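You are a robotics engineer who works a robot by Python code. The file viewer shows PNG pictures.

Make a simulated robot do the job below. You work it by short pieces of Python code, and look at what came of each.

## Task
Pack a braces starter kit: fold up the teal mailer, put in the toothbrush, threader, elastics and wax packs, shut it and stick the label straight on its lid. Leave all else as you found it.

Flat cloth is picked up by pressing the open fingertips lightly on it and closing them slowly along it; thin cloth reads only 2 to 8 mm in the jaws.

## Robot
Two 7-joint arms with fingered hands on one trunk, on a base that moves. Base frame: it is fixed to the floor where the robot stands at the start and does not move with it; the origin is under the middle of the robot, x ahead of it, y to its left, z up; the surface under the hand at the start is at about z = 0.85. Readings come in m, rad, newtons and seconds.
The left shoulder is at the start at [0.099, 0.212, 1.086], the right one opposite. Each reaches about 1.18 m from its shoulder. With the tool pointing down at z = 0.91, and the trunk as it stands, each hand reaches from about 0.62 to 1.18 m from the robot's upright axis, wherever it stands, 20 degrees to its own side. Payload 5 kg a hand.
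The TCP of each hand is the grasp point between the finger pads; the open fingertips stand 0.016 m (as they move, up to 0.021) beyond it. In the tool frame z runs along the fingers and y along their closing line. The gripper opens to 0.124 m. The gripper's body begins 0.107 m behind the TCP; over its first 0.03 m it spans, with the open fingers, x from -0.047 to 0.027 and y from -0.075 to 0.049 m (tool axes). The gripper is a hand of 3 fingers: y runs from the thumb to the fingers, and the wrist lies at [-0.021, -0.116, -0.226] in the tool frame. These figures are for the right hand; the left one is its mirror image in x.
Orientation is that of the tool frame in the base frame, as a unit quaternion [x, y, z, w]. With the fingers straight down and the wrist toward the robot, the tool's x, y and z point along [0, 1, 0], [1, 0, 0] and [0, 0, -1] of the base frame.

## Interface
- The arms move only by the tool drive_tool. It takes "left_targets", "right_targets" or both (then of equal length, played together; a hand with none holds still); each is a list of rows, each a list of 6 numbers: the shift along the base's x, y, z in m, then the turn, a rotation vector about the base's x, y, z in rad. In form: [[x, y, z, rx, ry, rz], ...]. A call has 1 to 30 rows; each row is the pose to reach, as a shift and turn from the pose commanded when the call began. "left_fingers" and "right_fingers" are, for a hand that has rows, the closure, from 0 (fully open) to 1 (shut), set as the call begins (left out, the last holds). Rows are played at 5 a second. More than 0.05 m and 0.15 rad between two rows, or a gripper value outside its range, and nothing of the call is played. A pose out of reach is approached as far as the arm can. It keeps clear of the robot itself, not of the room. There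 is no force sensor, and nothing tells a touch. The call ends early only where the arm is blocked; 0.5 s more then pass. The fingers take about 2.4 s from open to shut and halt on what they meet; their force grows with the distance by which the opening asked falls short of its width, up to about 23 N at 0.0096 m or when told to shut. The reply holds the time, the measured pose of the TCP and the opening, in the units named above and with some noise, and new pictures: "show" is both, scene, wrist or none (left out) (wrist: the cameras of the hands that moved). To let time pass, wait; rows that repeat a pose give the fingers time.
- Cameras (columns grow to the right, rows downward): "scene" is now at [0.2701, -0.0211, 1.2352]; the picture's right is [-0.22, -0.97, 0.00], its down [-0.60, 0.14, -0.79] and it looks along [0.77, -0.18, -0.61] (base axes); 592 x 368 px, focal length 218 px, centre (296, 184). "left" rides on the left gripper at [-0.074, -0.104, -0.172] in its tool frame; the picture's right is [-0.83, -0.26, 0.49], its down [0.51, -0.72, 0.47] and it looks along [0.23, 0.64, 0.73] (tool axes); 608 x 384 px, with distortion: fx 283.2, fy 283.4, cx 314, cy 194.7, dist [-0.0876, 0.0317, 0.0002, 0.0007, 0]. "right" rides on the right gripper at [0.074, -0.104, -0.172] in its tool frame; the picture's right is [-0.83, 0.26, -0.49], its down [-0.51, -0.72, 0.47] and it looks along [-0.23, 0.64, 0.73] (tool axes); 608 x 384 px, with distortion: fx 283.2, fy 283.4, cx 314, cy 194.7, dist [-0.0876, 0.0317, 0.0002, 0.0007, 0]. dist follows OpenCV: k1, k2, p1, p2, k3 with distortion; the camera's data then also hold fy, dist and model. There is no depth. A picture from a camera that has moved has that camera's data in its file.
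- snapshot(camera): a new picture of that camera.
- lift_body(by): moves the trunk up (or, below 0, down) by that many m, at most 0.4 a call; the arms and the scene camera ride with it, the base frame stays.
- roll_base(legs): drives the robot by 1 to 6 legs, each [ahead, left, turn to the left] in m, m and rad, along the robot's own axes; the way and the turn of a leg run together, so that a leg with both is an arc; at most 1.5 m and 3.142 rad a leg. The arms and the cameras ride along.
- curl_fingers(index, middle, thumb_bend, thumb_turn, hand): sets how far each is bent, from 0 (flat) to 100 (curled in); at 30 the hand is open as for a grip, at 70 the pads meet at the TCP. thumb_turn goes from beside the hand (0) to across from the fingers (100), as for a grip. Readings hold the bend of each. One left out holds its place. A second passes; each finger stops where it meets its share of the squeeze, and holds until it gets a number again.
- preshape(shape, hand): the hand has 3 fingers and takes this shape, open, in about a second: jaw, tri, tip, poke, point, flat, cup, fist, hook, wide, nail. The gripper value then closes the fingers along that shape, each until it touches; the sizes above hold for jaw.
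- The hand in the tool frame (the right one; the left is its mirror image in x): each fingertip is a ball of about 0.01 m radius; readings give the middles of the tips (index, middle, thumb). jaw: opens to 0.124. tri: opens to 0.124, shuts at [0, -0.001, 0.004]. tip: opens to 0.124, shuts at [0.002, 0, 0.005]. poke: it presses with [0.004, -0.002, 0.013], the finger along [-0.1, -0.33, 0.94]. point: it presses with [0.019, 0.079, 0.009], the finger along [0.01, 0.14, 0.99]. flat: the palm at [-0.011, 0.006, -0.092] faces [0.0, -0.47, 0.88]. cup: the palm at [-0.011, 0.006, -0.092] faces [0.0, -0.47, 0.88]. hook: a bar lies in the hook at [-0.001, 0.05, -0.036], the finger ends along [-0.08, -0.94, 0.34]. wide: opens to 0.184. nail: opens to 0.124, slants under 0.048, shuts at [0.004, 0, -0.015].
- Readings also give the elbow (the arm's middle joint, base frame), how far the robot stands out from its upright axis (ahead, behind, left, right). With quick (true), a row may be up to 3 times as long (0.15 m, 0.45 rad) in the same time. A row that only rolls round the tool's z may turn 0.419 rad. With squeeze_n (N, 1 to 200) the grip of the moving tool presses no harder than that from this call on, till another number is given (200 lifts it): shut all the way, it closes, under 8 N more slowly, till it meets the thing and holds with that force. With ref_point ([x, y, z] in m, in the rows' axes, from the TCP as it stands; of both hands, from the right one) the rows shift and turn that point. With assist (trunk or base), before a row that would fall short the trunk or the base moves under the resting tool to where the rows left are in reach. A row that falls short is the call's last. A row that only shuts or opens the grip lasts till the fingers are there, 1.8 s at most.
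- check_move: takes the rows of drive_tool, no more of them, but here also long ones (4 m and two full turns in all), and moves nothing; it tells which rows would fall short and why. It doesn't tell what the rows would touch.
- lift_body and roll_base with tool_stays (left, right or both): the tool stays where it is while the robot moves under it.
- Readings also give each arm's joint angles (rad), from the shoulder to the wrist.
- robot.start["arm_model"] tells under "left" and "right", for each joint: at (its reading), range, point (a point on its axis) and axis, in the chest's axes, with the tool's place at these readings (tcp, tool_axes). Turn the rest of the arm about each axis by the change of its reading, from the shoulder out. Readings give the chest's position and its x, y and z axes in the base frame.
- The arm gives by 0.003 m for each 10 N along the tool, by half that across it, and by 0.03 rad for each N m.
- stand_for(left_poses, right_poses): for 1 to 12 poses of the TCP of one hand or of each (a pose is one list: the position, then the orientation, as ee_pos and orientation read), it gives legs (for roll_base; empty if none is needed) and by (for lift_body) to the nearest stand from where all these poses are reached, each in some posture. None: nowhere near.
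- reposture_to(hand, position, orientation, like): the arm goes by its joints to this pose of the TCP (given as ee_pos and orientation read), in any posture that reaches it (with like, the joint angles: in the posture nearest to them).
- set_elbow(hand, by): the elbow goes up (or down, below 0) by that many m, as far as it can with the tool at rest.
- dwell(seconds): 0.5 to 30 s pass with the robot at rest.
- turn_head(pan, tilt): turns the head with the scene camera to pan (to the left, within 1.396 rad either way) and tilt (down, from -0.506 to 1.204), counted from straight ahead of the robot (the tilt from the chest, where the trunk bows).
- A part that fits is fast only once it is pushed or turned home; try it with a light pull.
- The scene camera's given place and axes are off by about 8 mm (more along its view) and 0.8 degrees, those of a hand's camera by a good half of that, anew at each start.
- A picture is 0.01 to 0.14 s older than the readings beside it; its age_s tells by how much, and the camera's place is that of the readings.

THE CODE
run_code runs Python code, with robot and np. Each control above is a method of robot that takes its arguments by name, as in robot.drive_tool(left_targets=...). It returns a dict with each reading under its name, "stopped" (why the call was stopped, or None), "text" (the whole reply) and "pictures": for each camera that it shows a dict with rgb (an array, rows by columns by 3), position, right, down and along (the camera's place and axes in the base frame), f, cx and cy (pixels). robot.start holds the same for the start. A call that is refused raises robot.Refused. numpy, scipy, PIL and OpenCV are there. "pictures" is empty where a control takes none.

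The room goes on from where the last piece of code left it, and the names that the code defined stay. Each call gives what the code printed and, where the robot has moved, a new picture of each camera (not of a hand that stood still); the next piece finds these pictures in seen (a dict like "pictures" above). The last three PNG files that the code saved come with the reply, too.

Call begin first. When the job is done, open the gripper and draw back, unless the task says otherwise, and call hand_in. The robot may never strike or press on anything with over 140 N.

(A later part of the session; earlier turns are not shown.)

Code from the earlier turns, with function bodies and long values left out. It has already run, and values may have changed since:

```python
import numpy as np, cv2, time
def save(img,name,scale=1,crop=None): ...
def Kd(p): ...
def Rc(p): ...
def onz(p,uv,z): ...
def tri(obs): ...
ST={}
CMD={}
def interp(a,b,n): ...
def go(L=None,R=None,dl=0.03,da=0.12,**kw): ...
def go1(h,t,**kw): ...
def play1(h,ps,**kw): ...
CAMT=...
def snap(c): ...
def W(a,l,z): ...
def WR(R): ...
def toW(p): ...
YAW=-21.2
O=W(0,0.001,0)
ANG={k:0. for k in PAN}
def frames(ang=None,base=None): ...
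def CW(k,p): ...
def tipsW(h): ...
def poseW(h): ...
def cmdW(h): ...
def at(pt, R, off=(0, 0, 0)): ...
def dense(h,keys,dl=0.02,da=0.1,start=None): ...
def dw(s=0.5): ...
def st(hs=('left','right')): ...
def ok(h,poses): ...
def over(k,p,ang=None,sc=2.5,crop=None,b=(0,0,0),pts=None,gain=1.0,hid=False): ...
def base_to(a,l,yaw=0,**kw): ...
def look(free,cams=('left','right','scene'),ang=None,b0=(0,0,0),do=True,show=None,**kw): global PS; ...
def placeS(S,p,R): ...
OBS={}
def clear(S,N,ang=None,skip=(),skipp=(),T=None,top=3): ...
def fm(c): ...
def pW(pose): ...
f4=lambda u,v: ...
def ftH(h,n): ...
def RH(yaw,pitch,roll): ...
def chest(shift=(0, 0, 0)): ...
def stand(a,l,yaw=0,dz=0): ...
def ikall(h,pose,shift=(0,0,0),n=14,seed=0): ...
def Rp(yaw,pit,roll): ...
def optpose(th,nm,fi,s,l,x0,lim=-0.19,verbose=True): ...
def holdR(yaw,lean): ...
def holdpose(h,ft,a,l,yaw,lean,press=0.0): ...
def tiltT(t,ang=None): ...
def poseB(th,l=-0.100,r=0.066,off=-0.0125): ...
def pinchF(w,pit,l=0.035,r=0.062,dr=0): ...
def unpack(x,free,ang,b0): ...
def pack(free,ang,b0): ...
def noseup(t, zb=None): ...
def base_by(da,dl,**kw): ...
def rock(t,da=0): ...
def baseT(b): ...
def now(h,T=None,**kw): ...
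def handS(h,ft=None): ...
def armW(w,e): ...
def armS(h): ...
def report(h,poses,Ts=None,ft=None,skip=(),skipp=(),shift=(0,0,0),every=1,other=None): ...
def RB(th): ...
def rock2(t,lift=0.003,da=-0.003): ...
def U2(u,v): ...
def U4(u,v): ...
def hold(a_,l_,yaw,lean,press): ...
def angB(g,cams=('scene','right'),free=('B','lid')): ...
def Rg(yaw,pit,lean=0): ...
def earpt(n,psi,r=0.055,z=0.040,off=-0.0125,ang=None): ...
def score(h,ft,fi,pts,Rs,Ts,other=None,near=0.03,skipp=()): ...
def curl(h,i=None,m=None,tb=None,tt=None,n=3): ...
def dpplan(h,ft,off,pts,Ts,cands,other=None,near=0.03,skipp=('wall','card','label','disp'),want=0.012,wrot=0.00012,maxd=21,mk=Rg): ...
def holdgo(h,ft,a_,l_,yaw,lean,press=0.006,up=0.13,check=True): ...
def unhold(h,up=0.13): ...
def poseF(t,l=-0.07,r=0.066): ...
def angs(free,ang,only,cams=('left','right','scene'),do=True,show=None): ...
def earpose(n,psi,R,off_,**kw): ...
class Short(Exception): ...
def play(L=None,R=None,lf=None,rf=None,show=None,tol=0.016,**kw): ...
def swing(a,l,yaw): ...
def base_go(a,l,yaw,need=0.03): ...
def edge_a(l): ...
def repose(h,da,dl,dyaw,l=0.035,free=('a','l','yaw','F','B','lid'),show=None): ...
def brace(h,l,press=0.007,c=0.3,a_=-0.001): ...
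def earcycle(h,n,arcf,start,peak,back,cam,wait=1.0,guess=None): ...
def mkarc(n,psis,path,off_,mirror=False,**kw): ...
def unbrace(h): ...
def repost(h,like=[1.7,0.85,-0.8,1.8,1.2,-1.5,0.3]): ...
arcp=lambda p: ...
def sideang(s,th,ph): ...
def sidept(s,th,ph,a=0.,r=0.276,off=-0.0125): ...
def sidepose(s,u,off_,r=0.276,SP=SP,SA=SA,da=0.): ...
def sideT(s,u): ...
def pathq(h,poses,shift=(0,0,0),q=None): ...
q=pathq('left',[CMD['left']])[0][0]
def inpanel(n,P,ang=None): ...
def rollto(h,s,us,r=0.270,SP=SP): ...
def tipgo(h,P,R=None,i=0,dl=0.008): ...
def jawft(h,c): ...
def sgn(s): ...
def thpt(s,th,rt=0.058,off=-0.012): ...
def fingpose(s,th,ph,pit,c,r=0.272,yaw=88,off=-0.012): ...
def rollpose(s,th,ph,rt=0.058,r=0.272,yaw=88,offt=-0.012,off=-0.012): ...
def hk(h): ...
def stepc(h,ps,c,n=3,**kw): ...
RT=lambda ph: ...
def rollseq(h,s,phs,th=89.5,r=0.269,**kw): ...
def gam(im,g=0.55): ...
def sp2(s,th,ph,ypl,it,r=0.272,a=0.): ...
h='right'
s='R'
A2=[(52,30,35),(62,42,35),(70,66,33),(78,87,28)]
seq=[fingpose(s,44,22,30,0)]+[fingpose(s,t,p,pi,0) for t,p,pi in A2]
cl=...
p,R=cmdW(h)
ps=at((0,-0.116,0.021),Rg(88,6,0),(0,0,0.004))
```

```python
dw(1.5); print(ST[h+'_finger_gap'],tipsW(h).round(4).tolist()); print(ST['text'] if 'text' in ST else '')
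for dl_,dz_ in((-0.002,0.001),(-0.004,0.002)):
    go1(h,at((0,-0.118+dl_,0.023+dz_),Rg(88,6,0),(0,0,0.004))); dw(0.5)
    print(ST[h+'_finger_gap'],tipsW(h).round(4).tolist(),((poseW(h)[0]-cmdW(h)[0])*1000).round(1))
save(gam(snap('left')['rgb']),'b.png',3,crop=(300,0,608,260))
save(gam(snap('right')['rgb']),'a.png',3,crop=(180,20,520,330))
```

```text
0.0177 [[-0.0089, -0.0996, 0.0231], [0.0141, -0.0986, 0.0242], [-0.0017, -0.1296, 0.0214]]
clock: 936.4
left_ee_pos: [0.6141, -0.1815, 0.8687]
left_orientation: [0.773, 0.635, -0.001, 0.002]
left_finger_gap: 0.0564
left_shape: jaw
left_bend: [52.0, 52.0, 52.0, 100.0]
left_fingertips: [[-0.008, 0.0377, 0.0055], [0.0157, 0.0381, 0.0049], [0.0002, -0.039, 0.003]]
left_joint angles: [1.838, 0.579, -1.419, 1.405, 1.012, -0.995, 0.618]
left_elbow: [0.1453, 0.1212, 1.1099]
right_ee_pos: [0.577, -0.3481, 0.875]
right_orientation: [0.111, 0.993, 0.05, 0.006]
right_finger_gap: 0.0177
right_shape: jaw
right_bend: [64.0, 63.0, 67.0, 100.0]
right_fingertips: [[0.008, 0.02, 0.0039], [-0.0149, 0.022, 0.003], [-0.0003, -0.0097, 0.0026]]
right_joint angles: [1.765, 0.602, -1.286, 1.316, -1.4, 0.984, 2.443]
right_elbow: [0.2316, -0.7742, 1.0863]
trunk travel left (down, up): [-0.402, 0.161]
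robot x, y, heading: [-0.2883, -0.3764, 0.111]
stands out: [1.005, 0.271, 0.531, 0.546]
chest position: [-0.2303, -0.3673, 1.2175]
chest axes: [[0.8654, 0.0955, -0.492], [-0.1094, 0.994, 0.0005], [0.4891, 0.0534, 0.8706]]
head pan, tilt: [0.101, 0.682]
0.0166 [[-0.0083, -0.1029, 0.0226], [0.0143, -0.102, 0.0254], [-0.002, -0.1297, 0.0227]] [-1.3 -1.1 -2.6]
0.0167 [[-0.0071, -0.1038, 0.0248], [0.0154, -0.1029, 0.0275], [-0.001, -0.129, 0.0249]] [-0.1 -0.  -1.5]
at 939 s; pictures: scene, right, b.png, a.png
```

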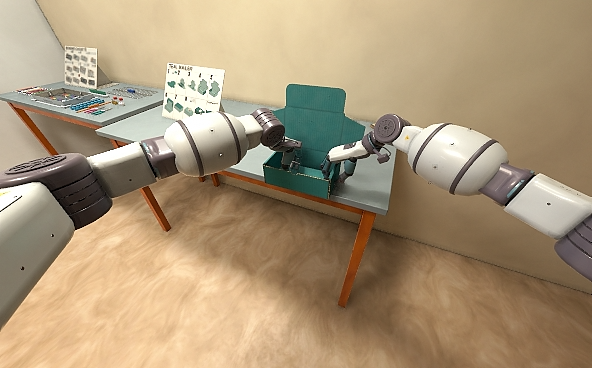

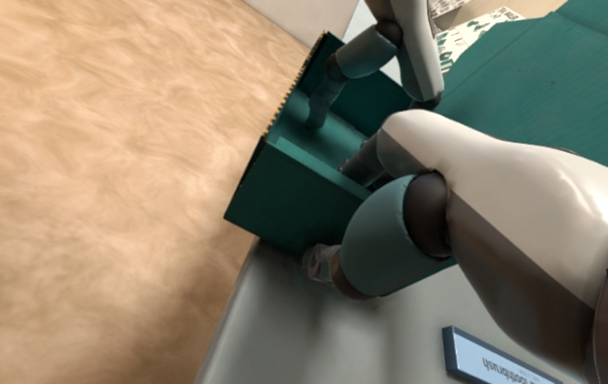

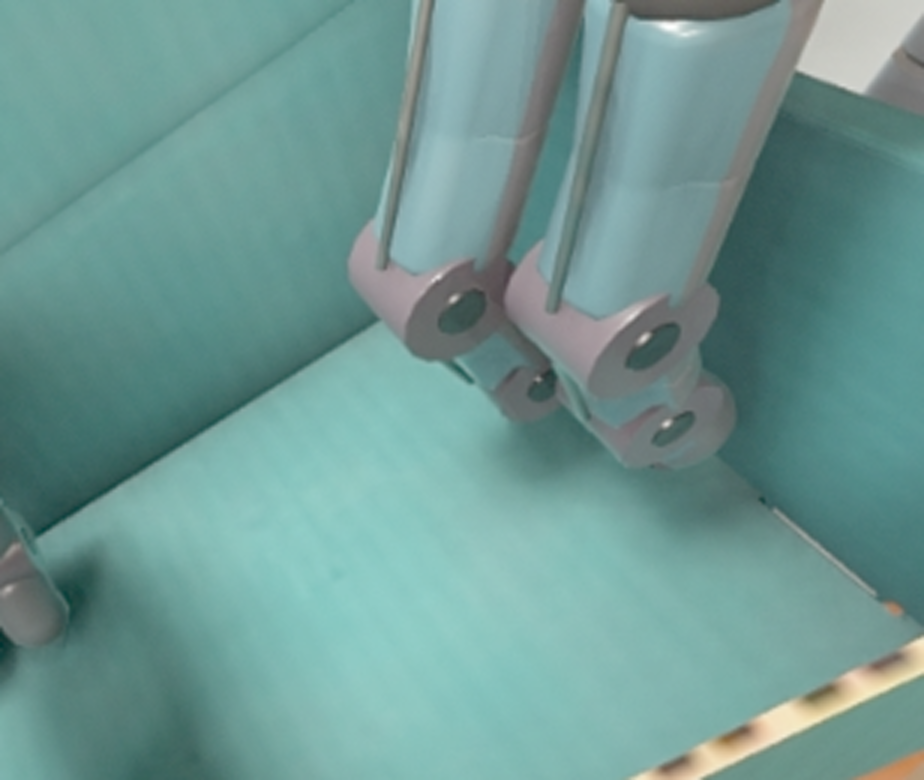

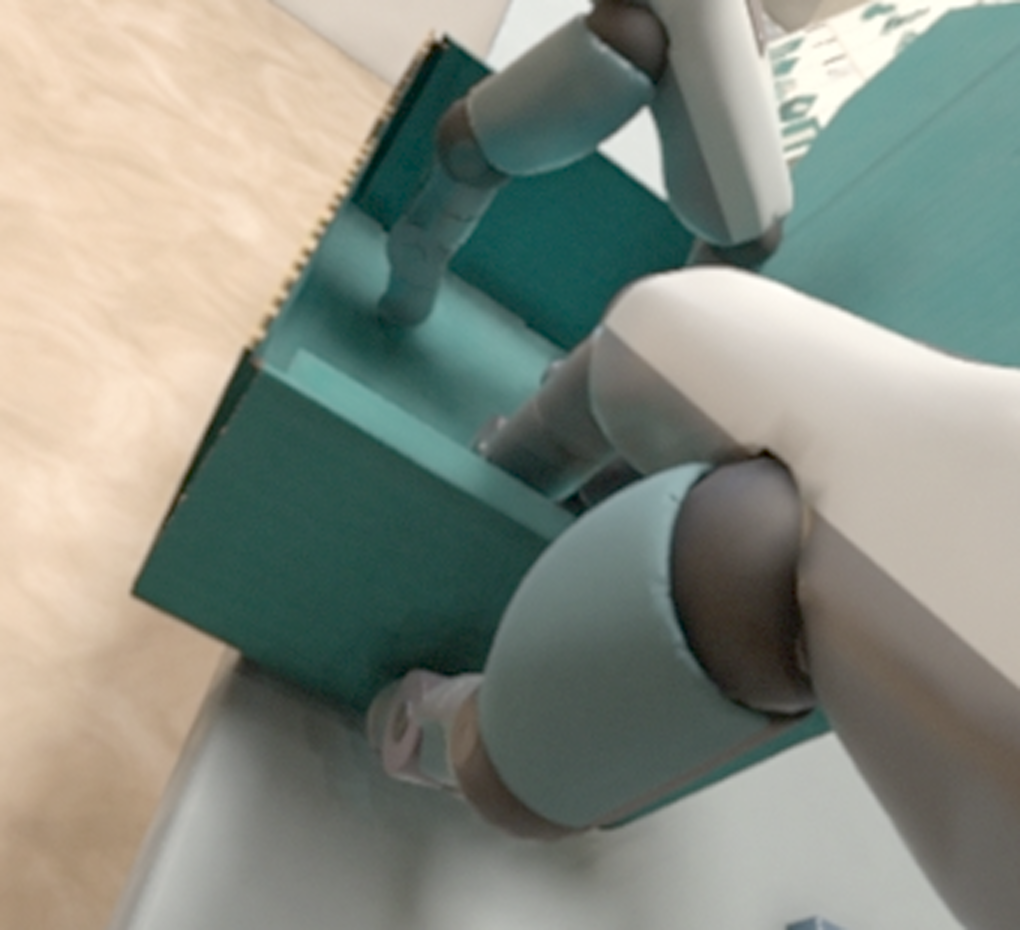

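```python
go1(h,at((0,-0.1235,0.023),Rg(88,6,0),(0,0,0.004))); dw(1.5)
print(ST[h+'_finger_gap'],tipsW(h).round(4).tolist(),((poseW(h)[0]-cmdW(h)[0])*1000).round(1))
save(gam(snap('left')['rgb']),'a.png',3,crop=(300,0,608,260))
stepc(h,at((0,-0.119,0.026),Rg(88,4,0),(0,0,0.004)),0.7,n=6); dw(1.5); st([h])
save(gam(snap('left')['rgb']),'b.png',3,crop=(300,0,608,260))
```

```text
0.0139 [[-0.0067, -0.1047, 0.0227], [0.0155, -0.1042, 0.0247], [0.0003, -0.1291, 0.023]] [ 0.3  0.5 -1.6]
right W [-0.001  -0.1181  0.0296] err mm [-1.   1.2 -0.4] rot [ 0.3  0.  -0.1] gap 0.0375 bend [58.0, 58.0, 58.0, 100.0] 
   tips [[-0.0079, -0.0897, 0.0266], [0.0165, -0.0898, 0.0282], [-0.0025, -0.1468, 0.0231]] 
   q [1.782, 0.595, -1.299, 1.314, -1.414, 1.004, 2.468] elb [-0.26 -0.6   0.24]
at 944 s; pictures: scene, right, a.png, b.png
```

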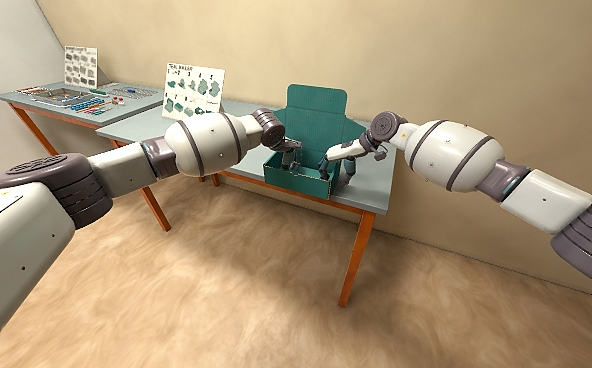

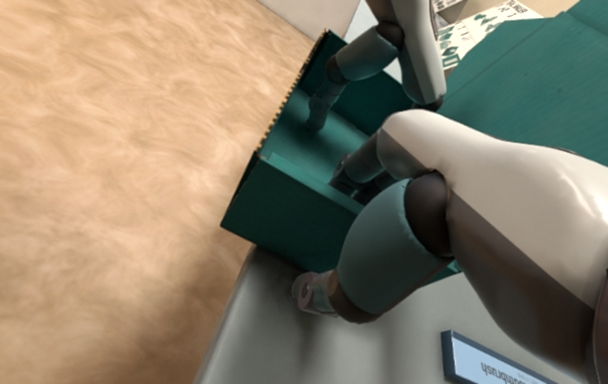

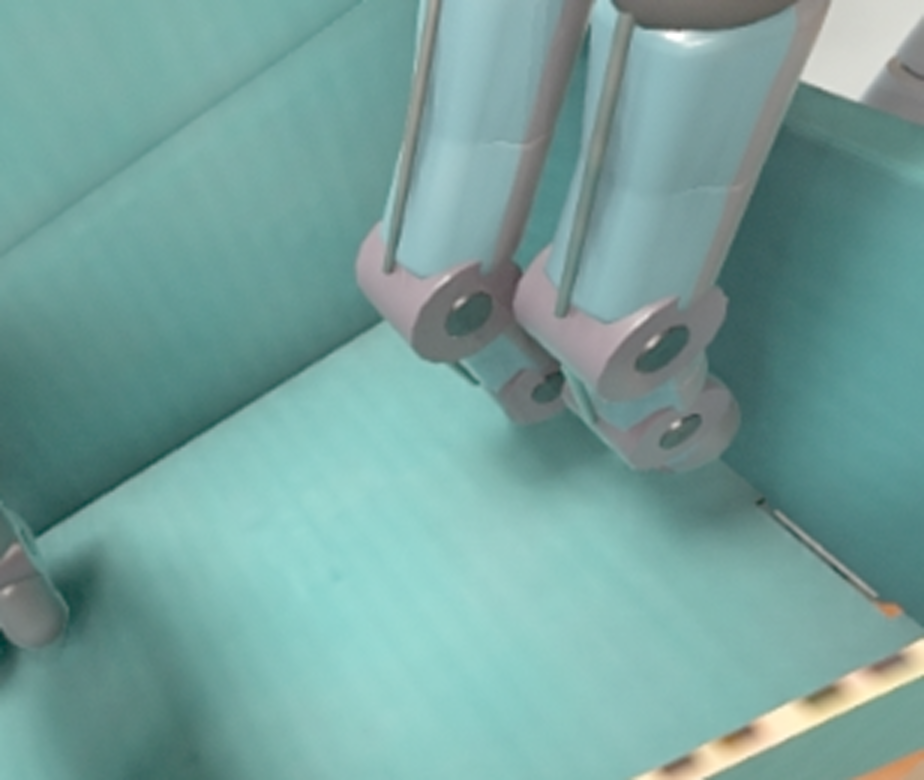

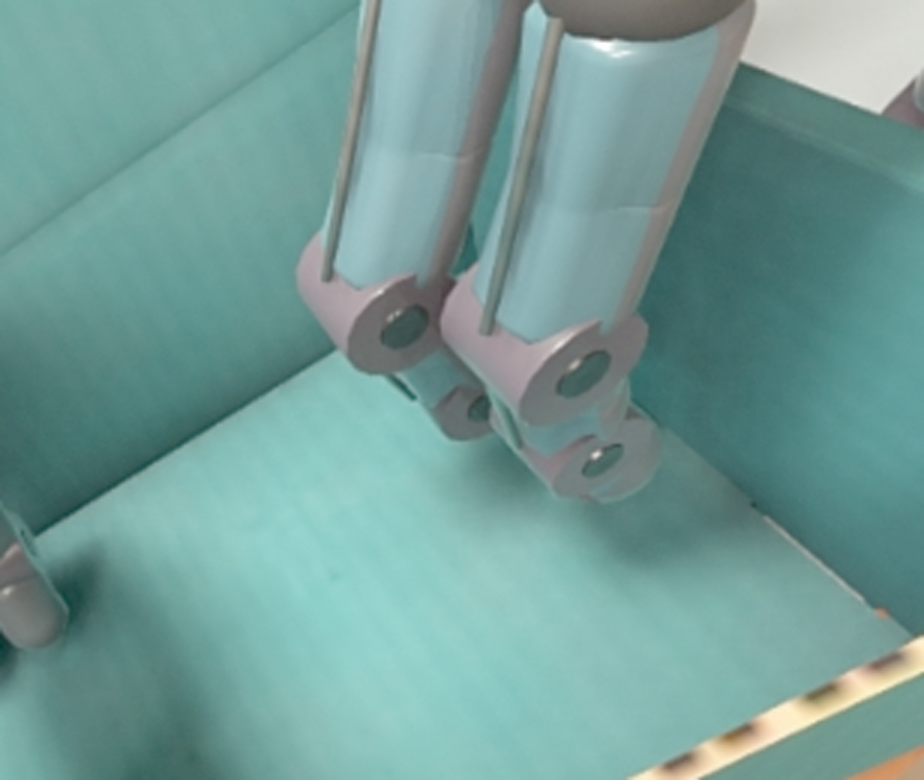

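```python
p,R=cmdW('right')
go(R=(W(p[0],p[1],0.13),None),dl=0.015)
go(R=(W(-0.02,-0.24,0.2),WR(Rg(60,0,0))))
unbrace('left')
ANG.update(SR=90,spR=90,IR=90,eFR=90,eBR=90)
look(['a','l','yaw','F','B','lid'],show=('left','right','scene'))
for n,P in dict(tb=OBS['tb'][0],el=(1.12,-0.545,0.85),thr=(1.16,0,0.85),wax=OBS['wax'][0],disp=OBS['disp'][0],card0=(0.938,0.305,0.85),corner=(0.5,-0.526,0.85)).items(): print(n,toW(P).round(3))
```

```text
edgefit {'a': 2.2, 'l': -2.7, 'yaw': 0.1, 'F': 85.9, 'B': 83.8, 'lid': 0.8} n 1039 med 0.31
O [ 0.6024 -0.2333  0.85  ] YAW -10.51 {'F': 85.9, 'B': 83.8, 'lid': 0.8, 'eFL': 90.0, 'eBL': 90.0, 'SL': 90.0, 'spL': 90.0, 'IL': 90.0, 'eFR': 90.0, 'eBR': 90.0, 'SR': 90.0, 'spR': 90.0, 'IR': 90.0, 'dR': 1.0}
tb [ 0.239 -0.136  0.01 ]
el [ 0.566 -0.212  0.   ]
thr [0.506 0.331 0.   ]
wax [0.153 0.779 0.008]
disp [0.374 0.364 0.036]
card0 [0.232 0.59  0.   ]
corner [-0.047 -0.306  0.   ]
at 953 s; pictures: scene, right, left, a.png, b.png, c.png
```

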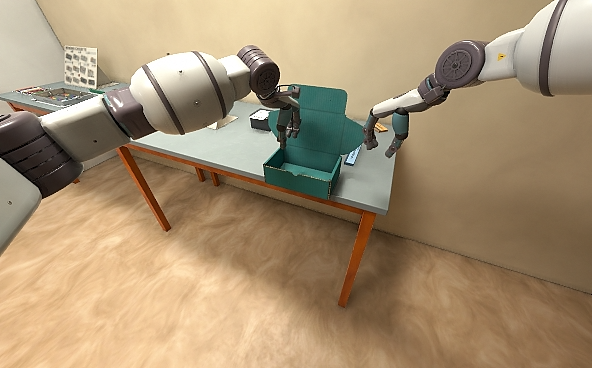

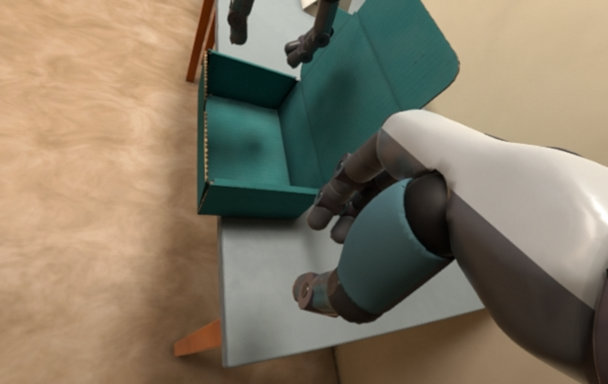

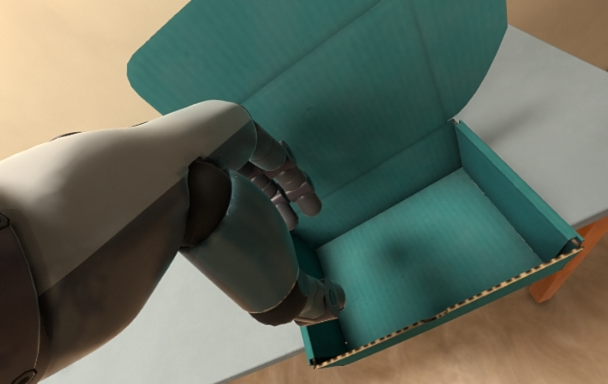

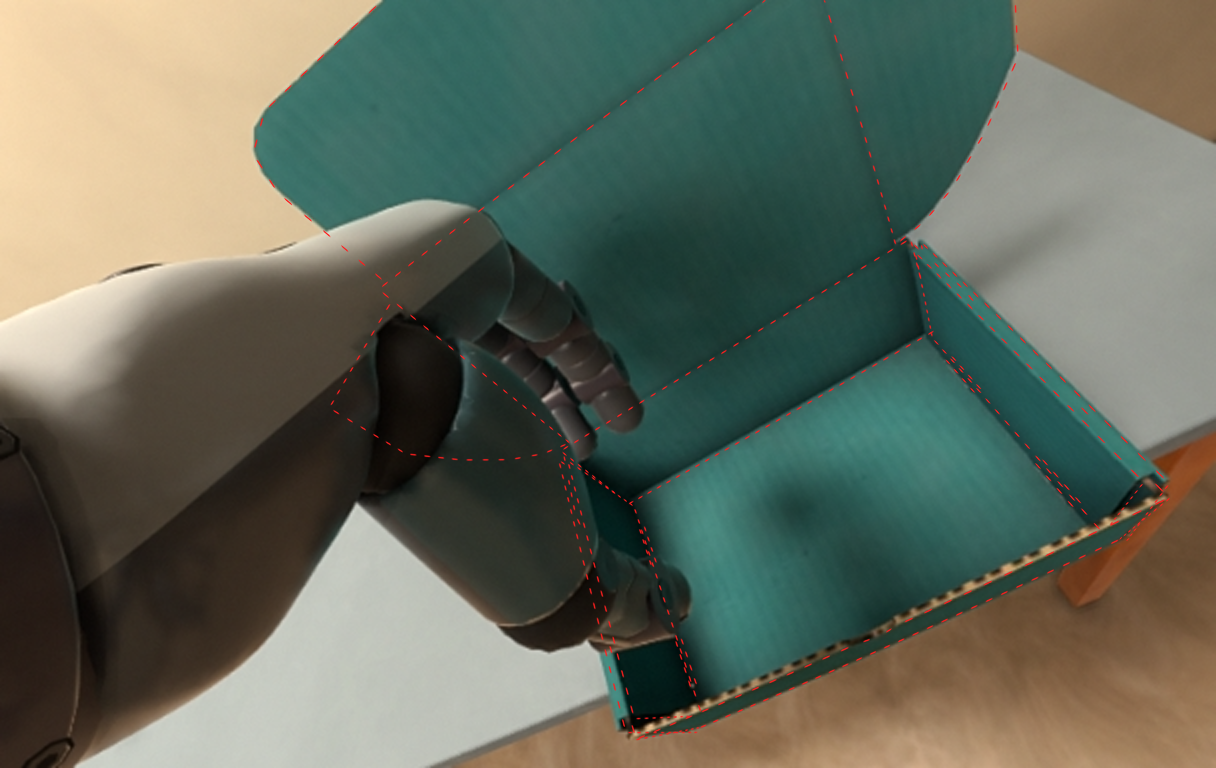

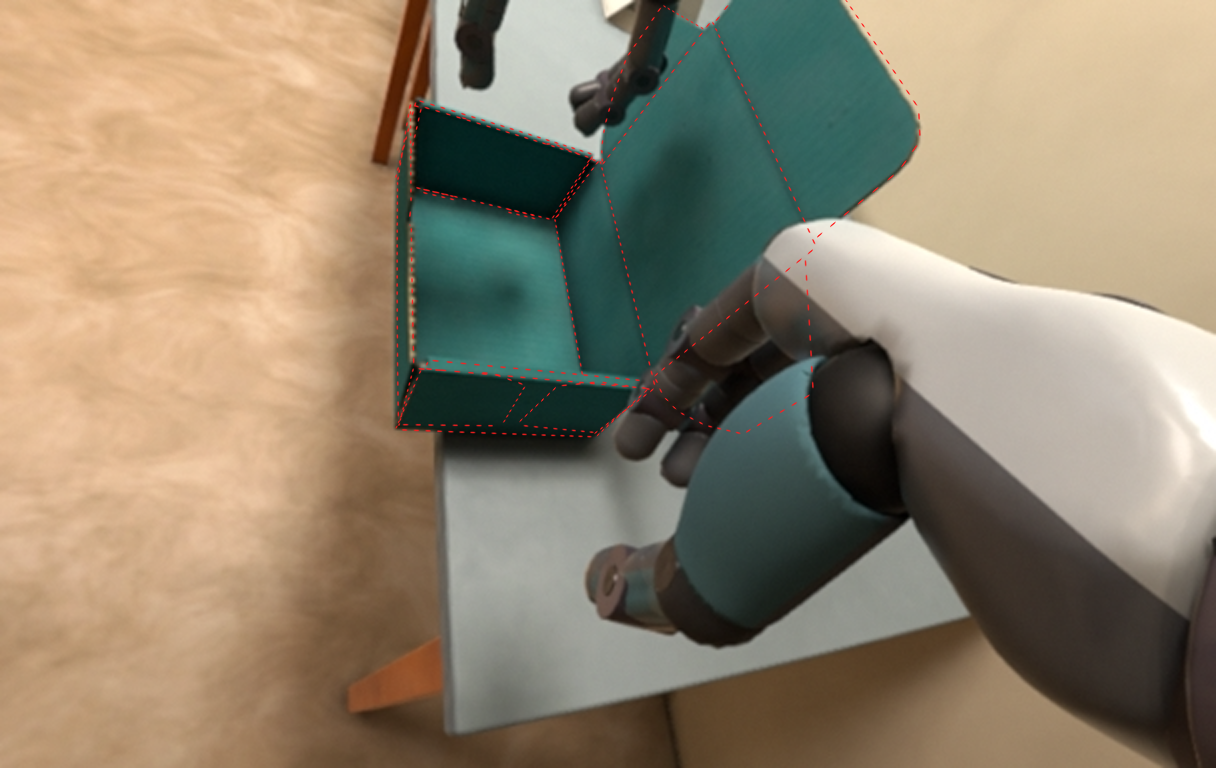

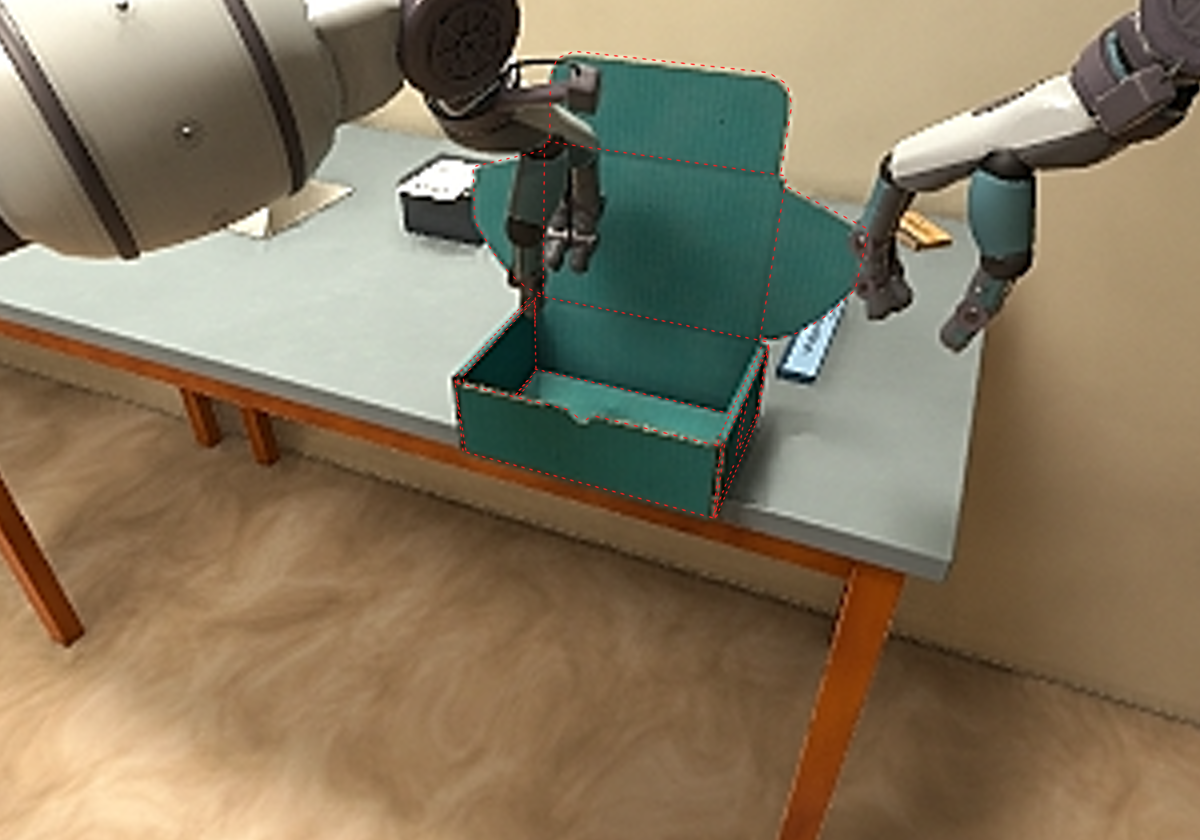

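```python
go(R=(W(-0.06,-0.42,0.26),WR(Rg(50,0,0))))
repose('left',0.065,0.035,-1.0,l=0.035)
print(edge_a(0.12),edge_a(-0.12))
q=pathq('right',[CMD['right']])[0][0]; print(q)
repost('right',like=[float(x) for x in q])
```

```text
REPLY: right hand out of reach, approached as far as the arm can: row 5 (row 5: joint 1, 3, 7 at its end (1 is at the shoulder); short by 0.026 m and 0.035 rad)
STOPPED: None
right off by [ 0.0156  0.0765 -0.0267]
Traceback (most recent call last):
  File "code142", line 1, in <module>
    go(R=(W(-0.06,-0.42,0.26),WR(Rg(50,0,0))))
    ~~^^^^^^^^^^^^^^^^^^^^^^^^^^^^^^^^^^^^^^^^
Short
at 955 s; pictures: scene, right
```

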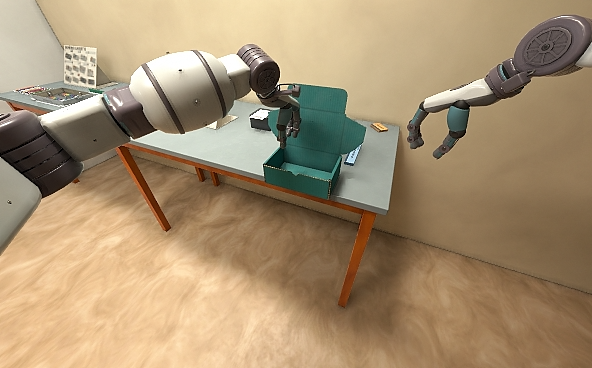

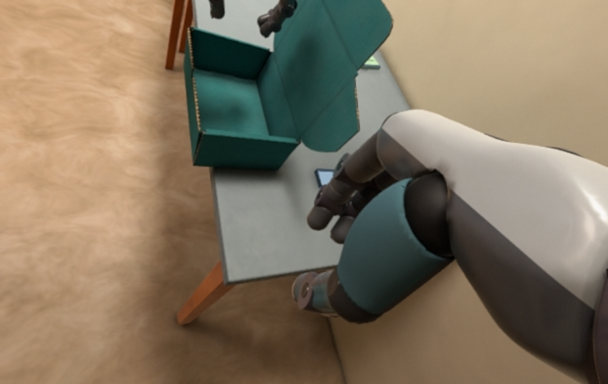

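```python
st(['right'])
tg=(W(0.0,-0.52,0.23),WR(Rg(80,0,0)))
print(ok('right',interp(CMD['right'],tg,8)))
go(R=tg,dl=0.025,da=0.08)
q=pathq('right',[CMD['right']])[0][0]; print(q)
repost('right',like=[float(x) for x in q])
```

```text
right W [-0.0444 -0.3435  0.2333] err mm [0. 0. 0.] rot [0. 0. 0.] gap 0.0373 bend [58.0, 58.0, 58.0, 100.0] 
   tips [[-0.0348, -0.3162, 0.2283], [-0.0144, -0.3295, 0.2298], [-0.0616, -0.3669, 0.2289]] 
   q [2.96, 0.876, -2.557, 1.798, -1.005, 0.607, 2.998] elb [-0.39 -0.76  0.58]
every row is in reach
[ 1.6182  1.057  -0.6543  1.4377  1.7444 -1.5847 -0.7813]
None
right W [ 0.0003 -0.5206  0.2305] err mm [0. 0. 0.] rot [ 0.  0. -0.] gap 0.0373 bend [58.0, 58.0, 58.0, 100.0] 
   tips [[-0.0026, -0.4918, 0.2254], [0.0215, -0.4951, 0.2269], [-0.0052, -0.5492, 0.2263]] 
   q [1.616, 1.047, -0.63, 1.44, 1.73, -1.602, -0.773] elb [-0.37 -0.8   0.26]
at 964 s; pictures: scene, right
```

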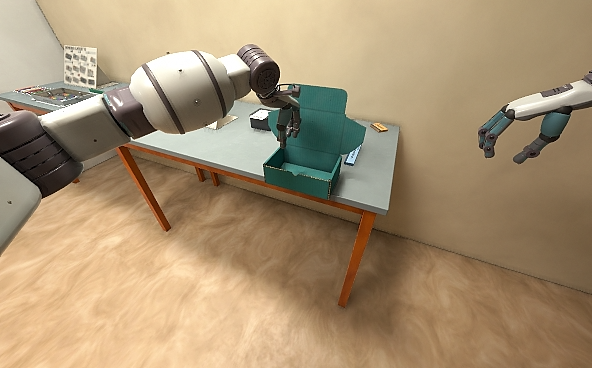

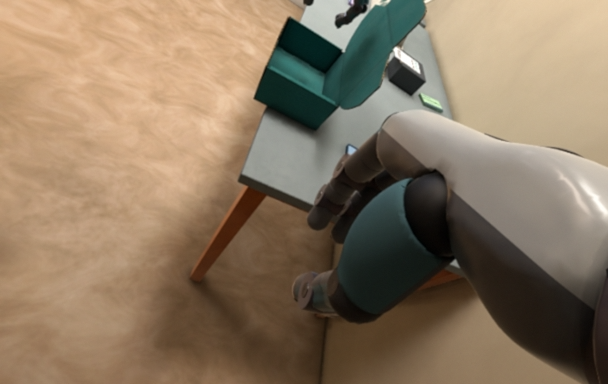

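```python
repose('left',0.068,0.035,-1.0,l=0.035)
print(edge_a(0.12),edge_a(-0.12)); st()
for n,P in dict(tb=OBS['tb'][0],el=(1.12,-0.545,0.85),thr=(1.16,0,0.85),wax=OBS['wax'][0],disp=OBS['disp'][0],card0=(0.938,0.305,0.85),corner=(0.5,-0.526,0.85)).items(): print(n,toW(P).round(3))
```

```text
every row is in reach
edgefit {'a': 63.0, 'l': 36.2, 'yaw': -1.0, 'F': 86.5, 'B': 84.9, 'lid': -2.5} n 591 med 0.28
O [ 0.671  -0.2092  0.85  ] YAW -11.52 {'F': 86.5, 'B': 84.9, 'lid': -2.5, 'eFL': 90.0, 'eBL': 90.0, 'SL': 90.0, 'spL': 90.0, 'IL': 90.0, 'eFR': 90.0, 'eBR': 90.0, 'SR': 90.0, 'spR': 90.0, 'IR': 90.0, 'dR': 1.0}
-0.10425480902115414 -0.10432386561186345
left W [-0.076   0.033   0.1527] err mm [-0.6 -0.9 -1.6] rot [ 0.1 -0.  -0.3] gap 0.0396 bend [56.0, 56.0, 58.0, 100.0] 
   tips [[-0.0445, 0.0249, 0.1501], [-0.0442, 0.0474, 0.1495], [-0.1085, 0.0338, 0.1474]] 
   q [1.955, 0.653, -1.349, 1.51, 1.093, -1.107, 0.586] elb [-0.6   0.24  0.31]
right W [-0.0531 -0.5581  0.2302] err mm [-0.2 -0.4 -0.3] rot [-0.1 -0.1  0. ] gap 0.0373 bend [58.0, 58.0, 58.0, 100.0] 
   tips [[-0.0565, -0.5294, 0.225], [-0.0323, -0.5323, 0.2266], [-0.0581, -0.5868, 0.226]] 
   q [1.602, 1.042, -0.616, 1.44, 1.723, -1.607, -0.773] elb [-0.41 -0.84  0.26]
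tb [ 0.179 -0.169  0.01 ]
el [ 0.507 -0.239  0.   ]
thr [0.437 0.303 0.   ]
wax [0.077 0.745 0.008]
disp [0.305 0.333 0.036]
card0 [0.159 0.557 0.   ]
corner [-0.104 -0.345  0.   ]
at 977 s; pictures: scene, left
```

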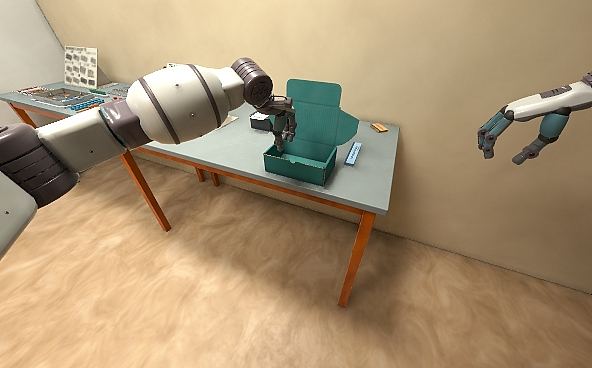

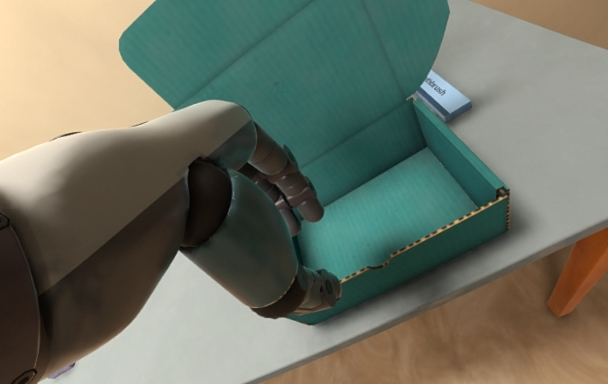

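```python
go(L=(W(-0.14,0.16,0.24),WR(Rg(0,0,0))))
go(R=(W(0.05,-0.42,0.22),WR(Rg(80,0,0))))
base_to(-0.78,-0.30,15,tool_stays='right')
st()
def viewpose(h,P,R,d=0.3,uv=None):
    c,M=CAMT[h]; uv=uv or ((200,150) if h=='right' else (420,150))
    v=M@np.array([(uv[0]-314)/283,(uv[1]-195)/283,1]); v/=np.linalg.norm(v)
    return at(P,R,c+v*d)
def orthoW(k,p,z,c,hw=0.13,res=0.0003,grid=0.02):
    q=CW(k,p); xs=np.arange(c[0]+hw,c[0]-hw,-res); ys=np.arange(c[1]+hw,c[1]-hw,-res)
    X,Y=np.meshgrid(xs,ys,indexing='ij'); P=np.stack([X.ravel(),Y.ravel(),np.full(X.size,z)],1)
    K,d=Kd(q); cc=(P-np.array(q['position']))@Rc(q); x=cc[:,0]/cc[:,2];y=cc[:,1]/cc[:,2];r2=x*x+y*y; f=1+d[0]*r2+d[1]*r2*r2
    u=K[0,0]*(x*f+2*d[2]*x*y+d[3]*(r2+2*x*x))+K[0,2]; v=K[1,1]*(y*f+d[2]*(r2+2*y*y)+2*d[3]*x*y)+K[1,2]; u[cc[:,2]<0.01]=-100
    im=cv2.remap(p['rgb'],u.reshape(X.shape).astype(np.float32),v.reshape(X.shape).astype(np.float32),cv2.INTER_CUBIC); ov=im.copy()
    for g in np.arange(np.ceil((c[0]-hw)/grid)*grid,c[0]+hw,grid):
        r=int(round((c[0]+hw-g)/res)); cv2.line(ov,(0,r),(im.shape[1],r),(255,0,0),1)
        for I in(im,ov): cv2.putText(I,'%.2f'%g,(2,r-2),0,0.4,(255,255,0),1)
    for g in np.arange(np.ceil((c[1]-hw)/grid)*grid,c[1]+hw,grid):
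        r=int(round((c[1]+hw-g)/res)); cv2.line(ov,(r,0),(r,im.shape[0]),(255,0,0),1)
        for I in(im,ov): cv2.putText(I,'%.2f'%g,(r+2,12),0,0.4,(255,255,0),1)
    return cv2.addWeighted(im,0.75,ov,0.25,0)
for R in (Rg(80,-10,0),Rg(90,-20,-15)):
    ps=viewpose('right',(0.179,-0.169,0.01),R,0.33,uv=(190,190)); print(toW(ps[0]).round(3)); report('right',[ps])
```

```text
base [-0.7788 -0.2984  0.    ] 14.958520074630437
left W [0.0053 0.1779 0.242 ] err mm [0. 0. 0.] rot [-0. -0.  0.] gap 0.0396 bend [56.0, 56.0, 58.0, 100.0] 
   tips [[0.0363, 0.1682, 0.238], [0.0376, 0.1907, 0.2373], [-0.0273, 0.1802, 0.2382]] 
   q [2.047, 0.845, -1.29, 1.515, 1.312, -1.21, 0.36] elb [-0.52  0.34  0.36]
right W [ 0.0503 -0.4214  0.2199] err mm [0. 0. 0.] rot [-0. -0.  0.] gap 0.0373 bend [58.0, 58.0, 58.0, 100.0] 
   tips [[0.0474, -0.3926, 0.2148], [0.0715, -0.3959, 0.2165], [0.0449, -0.45, 0.2156]] 
   q [1.613, 0.911, -0.663, 1.543, 1.637, -1.548, -0.621] elb [-0.28 -0.76  0.25]
[ 0.288 -0.228  0.13 ]
0 ik 0.043 mg 0.02 [ 2.1  0.1 -0.9  0.1  1.3 -1.4 -1.2] tb/idxT:90 table/idxT:110 dR/arm:146 
[ 0.263 -0.177  0.16 ]
0 ik 0.000 mg 0.24 [ 2.1  0.1 -1.   0.3  1.2 -1.4 -1.3] tuck/palm:100 lid/palm:108 dR/palm:110
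at 988 s; pictures: scene, right, left
```

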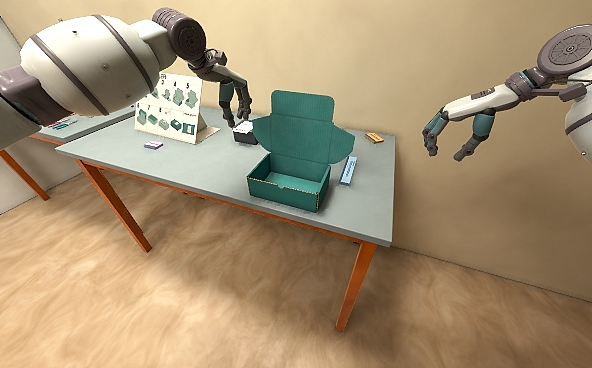

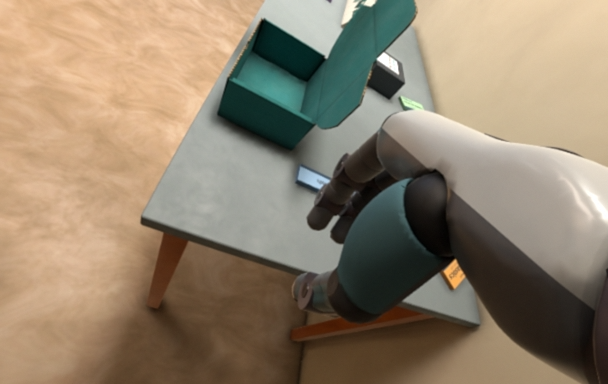

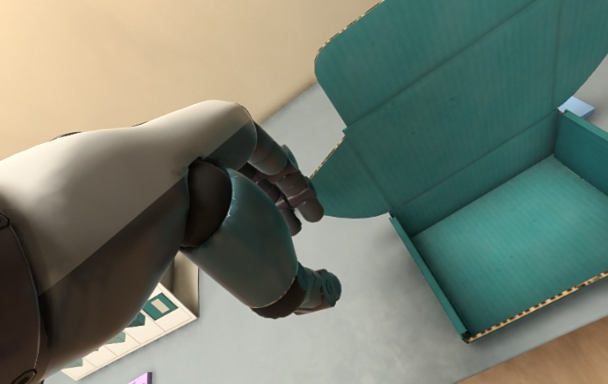

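```python
go(L=(W(-0.10,0.26,0.25),WR(Rg(0,0,0))))
V1=(W(0.19,-0.32,0.13),WR(Rg(15,-5,0))); V2=(W(0.24,-0.33,0.12),WR(Rg(75,0,0)))
report('right',[V1,V2]); print(ok('right',[V1,V2]))
go(R=V1); dw(0.5); p1=snap('right')
go(R=V2); dw(0.5); p2=snap('right')
save(p1['rgb'],'a.png',2);save(p2['rgb'],'b.png',2)
```

```text
0 ik 0.000 mg 0.59 [ 1.7  0.6 -0.9  1.3  0.9 -1.4  0.5] table/idxT:112 dR/cam:124 tb/idxT:143 
1 ik 0.000 mg 0.61 [ 1.8  0.5 -0.8  0.7  1.5 -1.4 -1. ] table/idxT:104 tb/idxT:134 dR/idx:165 
every row is in reach
at 995 s; pictures: scene, right, left, a.png, b.png
```

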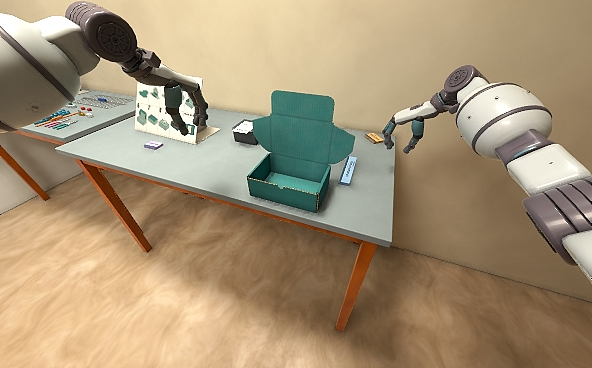

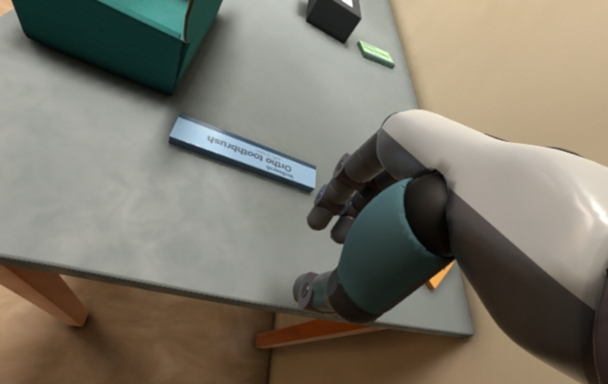

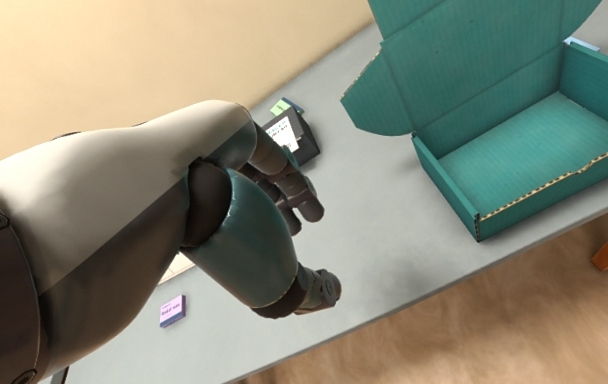

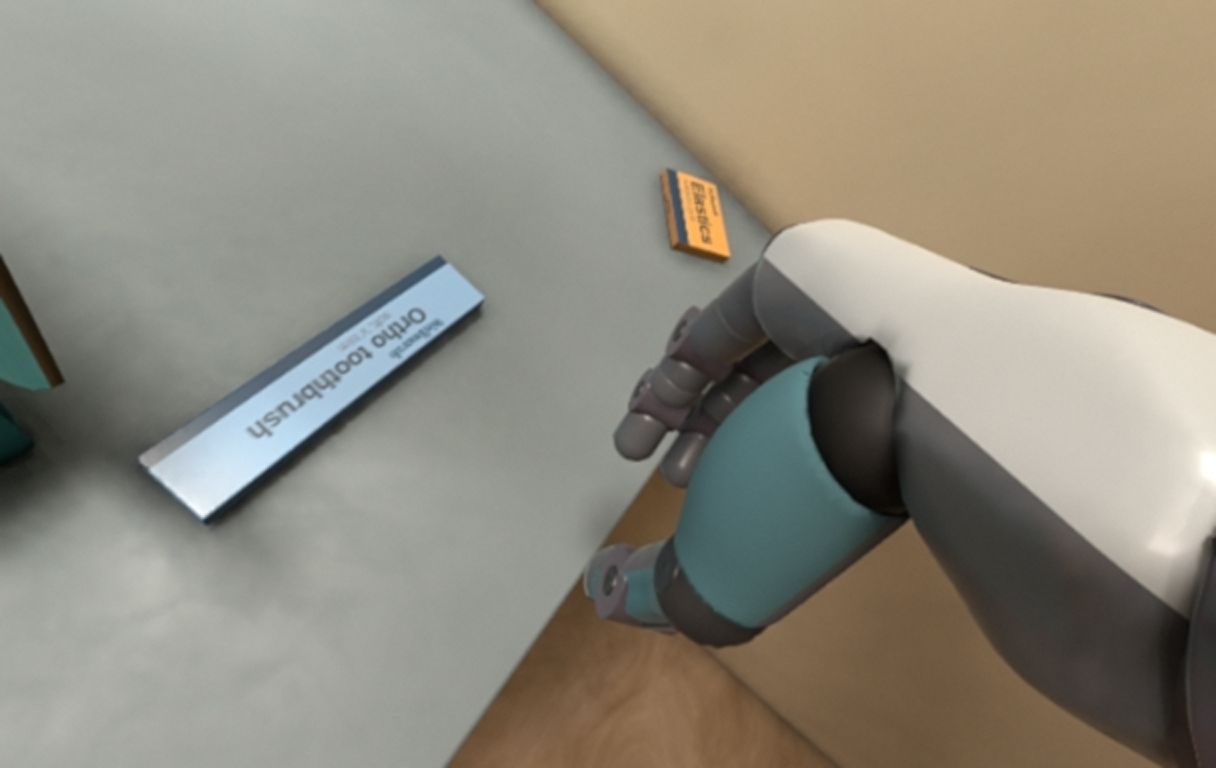

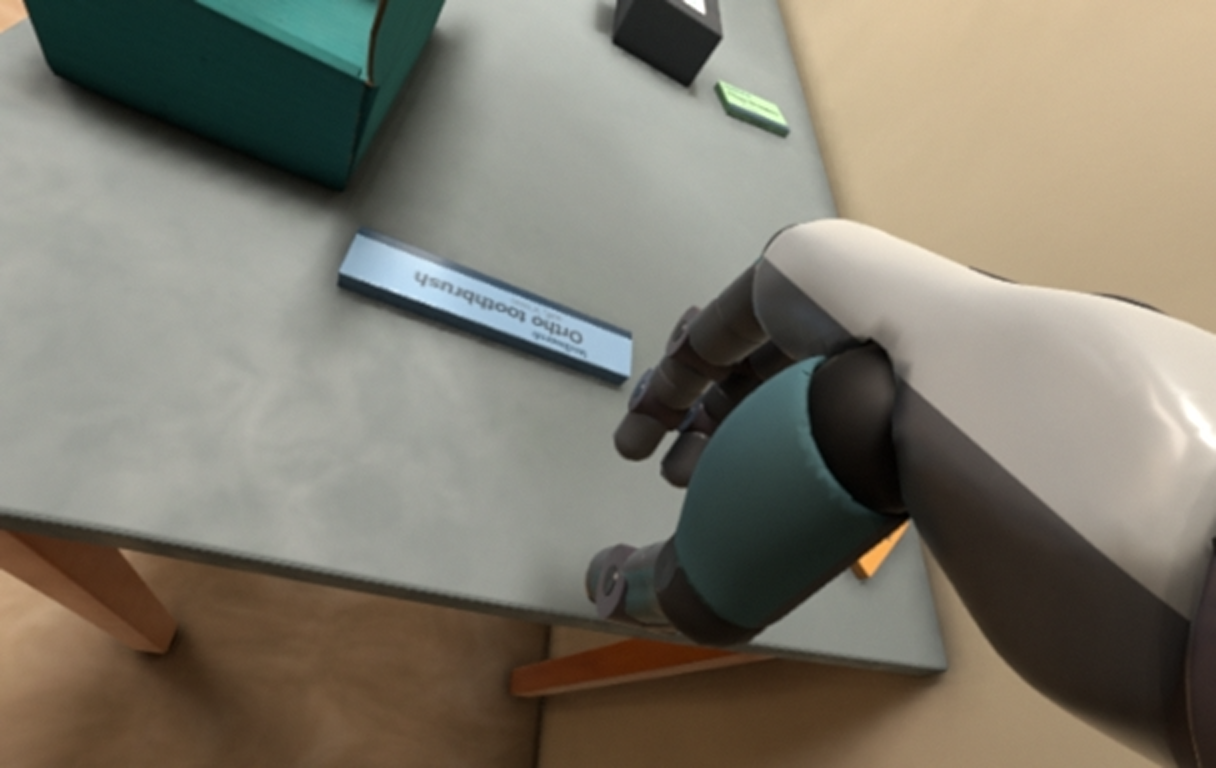

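```python
def u2(x,y): return ((x+.5)/2-.5,(y+.5)/2-.5)
q1,q2=CW('right',p1),CW('right',p2)
C=[]
for a_,b_ in(((139,459),(360,229)),((204,518),(338,274)),((484,298),(628,376)),((440,255),(632,331))):
    X,e=tri([(q1,u2(*a_)),(q2,u2(*b_))]); print(X,e); C.append(X)
C=np.array(C); zt=C[:,2].mean()
print('bottom',onz(q2,u2(338,286),0),onz(q2,u2(620,386),0))
C2=np.array([(onz(q1,u2(*a_),zt)+onz(q2,u2(*b_),zt))/2 for a_,b_ in(((139,459),(360,229)),((204,518),(338,274)),((484,298),(628,376)),((440,255),(632,331)))])
ax=(C2[2]+C2[3]-C2[0]-C2[1])/2; print(C2.mean(0),np.linalg.norm(ax),np.degrees(np.arctan2(ax[1],ax[0])),np.linalg.norm(C2[0]-C2[1]),np.linalg.norm(C2[2]-C2[3]))
print('elastics',[onz(q1,u2(*u),0.012).round(3) for u in((667,169),(717,183),(731,258),(680,244))])
```

```text
[ 0.0997 -0.1569  0.0119] [0.0005, 0.0005]
[ 0.0994 -0.1949  0.0116] [0.0001, 0.0001]
[ 0.287  -0.1957  0.0134] [0.0004, 0.0004]
[ 0.2868 -0.1579  0.0155] [0.0009, 0.0009]
bottom [ 0.1005 -0.194   0.    ] [ 0.2886 -0.1955  0.    ]
[ 0.1936 -0.1762  0.0131] 0.18811677678762923 0.26286684194393745 0.0380313589737576 0.0393579370558816
elastics [array([ 0.525, -0.202,  0.012]), array([ 0.566, -0.241,  0.012]), array([ 0.497, -0.297,  0.012]), array([ 0.461, -0.258,  0.012])]
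at 995 s; pictures: none, as the robot has not moved
```

```python
OBS['tb']=(W(0.1936,-0.1762,0.0065),YAW+0.3,np.array([0.094,0.019,0.0065]))
def P_(a,l,z,yaw=0,pit=0,lean=0): return (W(a,l,z),WR(Rg(yaw,pit,lean)))
def loadrep(h,poses,half,off=(0,0,0.009),skipp=(),every=2):
    g=np.array([[x,y,0] for x in np.linspace(-half[0],half[0],9) for y in np.linspace(-half[1],half[1],3)])+off
    S=np.c_[g,np.full(len(g),half[2])]
    print([fm(clear(placeS(S,*pW(p)),np.array(['load']*len(g)),None,(),skipp,top=1)) for p in poses[::every]])
G=P_(0.1925,-0.1762,0.0158,90.3)
pre=P_(0.1925,-0.1762,0.05,90.3)
carry=[P_(0.1925,-0.185,0.05,90),P_(0.17,-0.30,0.10,88),P_(0.02,-0.31,0.14,60),P_(-0.05,-0.22,0.15,20),P_(-0.04,-0.08,0.15,0),P_(-0.005,0,0.13,0),P_(0.002,0,0.022,0)]
report('right',dense('right',[pre,G],dl=0.04),ft=jawft('right',0.45),every=2)
cp=dense('right',carry,dl=0.04,da=0.2,start=G)
report('right',cp,ft=jawft('right',0.7),skipp=('tb',),every=2); loadrep('right',cp,(0.094,0.019,0.007),skipp=('tb','table'))
print(ok('right',[pre,G]+carry))
go(R=P_(0.1925,-0.22,0.07,88),rf=0.45); go(R=pre,dl=0.02); dw(0.5)
st(['right']); save(over('right',snap('right'),sc=2,pts=list(C2)+list(tipsW('right'))),'a.png')
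```

```text
0 ik 0.000 mg 0.58 [ 1.8  0.4 -0.8  0.7  1.4 -1.4 -1. ] table/midT:90 tb/idxT:96 dR/idx:138 
2 ik 0.000 mg 0.59 [ 1.8  0.4 -0.8  0.7  1.4 -1.4 -1. ] tb/midT:49 table/midT:62 dR/palm:96 
4 ik 0.000 mg 0.60 [ 1.8  0.3 -0.8  0.7  1.4 -1.4 -1.1] tb/midT:30 table/midT:34 dR/palm:69 
5 ik 0.000 mg 0.60 [ 1.7  0.3 -0.8  0.6  1.4 -1.4 -1.1] table/midT:-0 tb/thbT:15 dR/palm:73 
0 ik 0.000 mg 0.60 [ 1.8  0.3 -0.8  0.7  1.4 -1.4 -1.1] table/midT:34 dR/palm:70 lid/palm:84 
2 ik 0.000 mg 0.55 [ 1.7  0.4 -0.8  0.9  1.4 -1.5 -1. ] table/midT:59 dR/palm:66 lid/idx:107 
4 ik 0.000 mg 0.50 [ 1.7  0.5 -0.7  1.   1.5 -1.5 -1. ] table/midT:84 dR/idx:87 lid/idx:146 
6 ik 0.000 mg 0.60 [ 1.6  0.7 -0.7  1.4  1.4 -1.4 -0.5] dR/idx:60 table/midT:104 lid/idx:134 
8 ik 0.000 mg 0.64 [ 1.5  0.8 -0.7  1.8  1.3 -1.4 -0.1] dR/mid:79 table/midT:124 lid/mid:151 
10 ik 0.000 mg 0.55 [ 1.5  0.8 -0.8  1.9  1.  -1.5  0.4] dR/mid:69 SR/idxT:119 spR/idxT:119 
12 ik 0.000 mg 0.35 [ 1.6  0.7 -0.9  2.   0.8 -1.7  0.9] dR/mid:81 SR/idxT:89 spR/idxT:89 
14 ik 0.000 mg 0.35 [ 1.8  0.6 -1.2  2.   0.8 -1.7  1.3] SR/idxT:50 spR/idxT:50 IR/idxT:52 
16 ik 0.000 mg 0.35 [ 2.   0.5 -1.5  1.8  0.9 -1.7  1.5] spR/midT:50 IR/midT:50 SR/midT:52 
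18 ik 0.000 mg 0.39 [ 2.   0.4 -1.5  1.7  0.9 -1.6  1.5] lid/mid:44 F/thbT:49 tuck/mid:65 
20 ik 0.000 mg 0.45 [ 2.   0.3 -1.5  1.6  0.8 -1.6  1.5] lid/mid:24 F/thb:38 B/mid:39 
22 ik 0.000 mg 0.52 [ 1.9  0.3 -1.6  1.5  0.8 -1.5  1.5] base/midT:3 table/midT:6 B/mid:11 
['SR/load:41', 'dR/load:71', 'dR/load:103', 'dR/load:95', 'dR/load:118', 'SR/load:70', 'SR/load:47', 'SR/load:47', 'SR/load:47', 'SR/load:34', 'IL/load:12', 'base/load:3']
every row is in reach
right W [ 0.1933 -0.1757  0.0504] err mm [0.8 0.5 0.4] rot [-0.2 -0.1  0.1] gap 0.0657 bend [48.0, 48.0, 50.0, 100.0] 
   tips [[0.1856, -0.1319, 0.0454], [0.2091, -0.1316, 0.0447], [0.1933, -0.2203, 0.0465]] 
   q [1.765, 0.284, -0.813, 0.674, 1.428, -1.405, -1.105] elb [-0.19 -0.47  0.24]
at 998 s; pictures: scene, right, a.png
```

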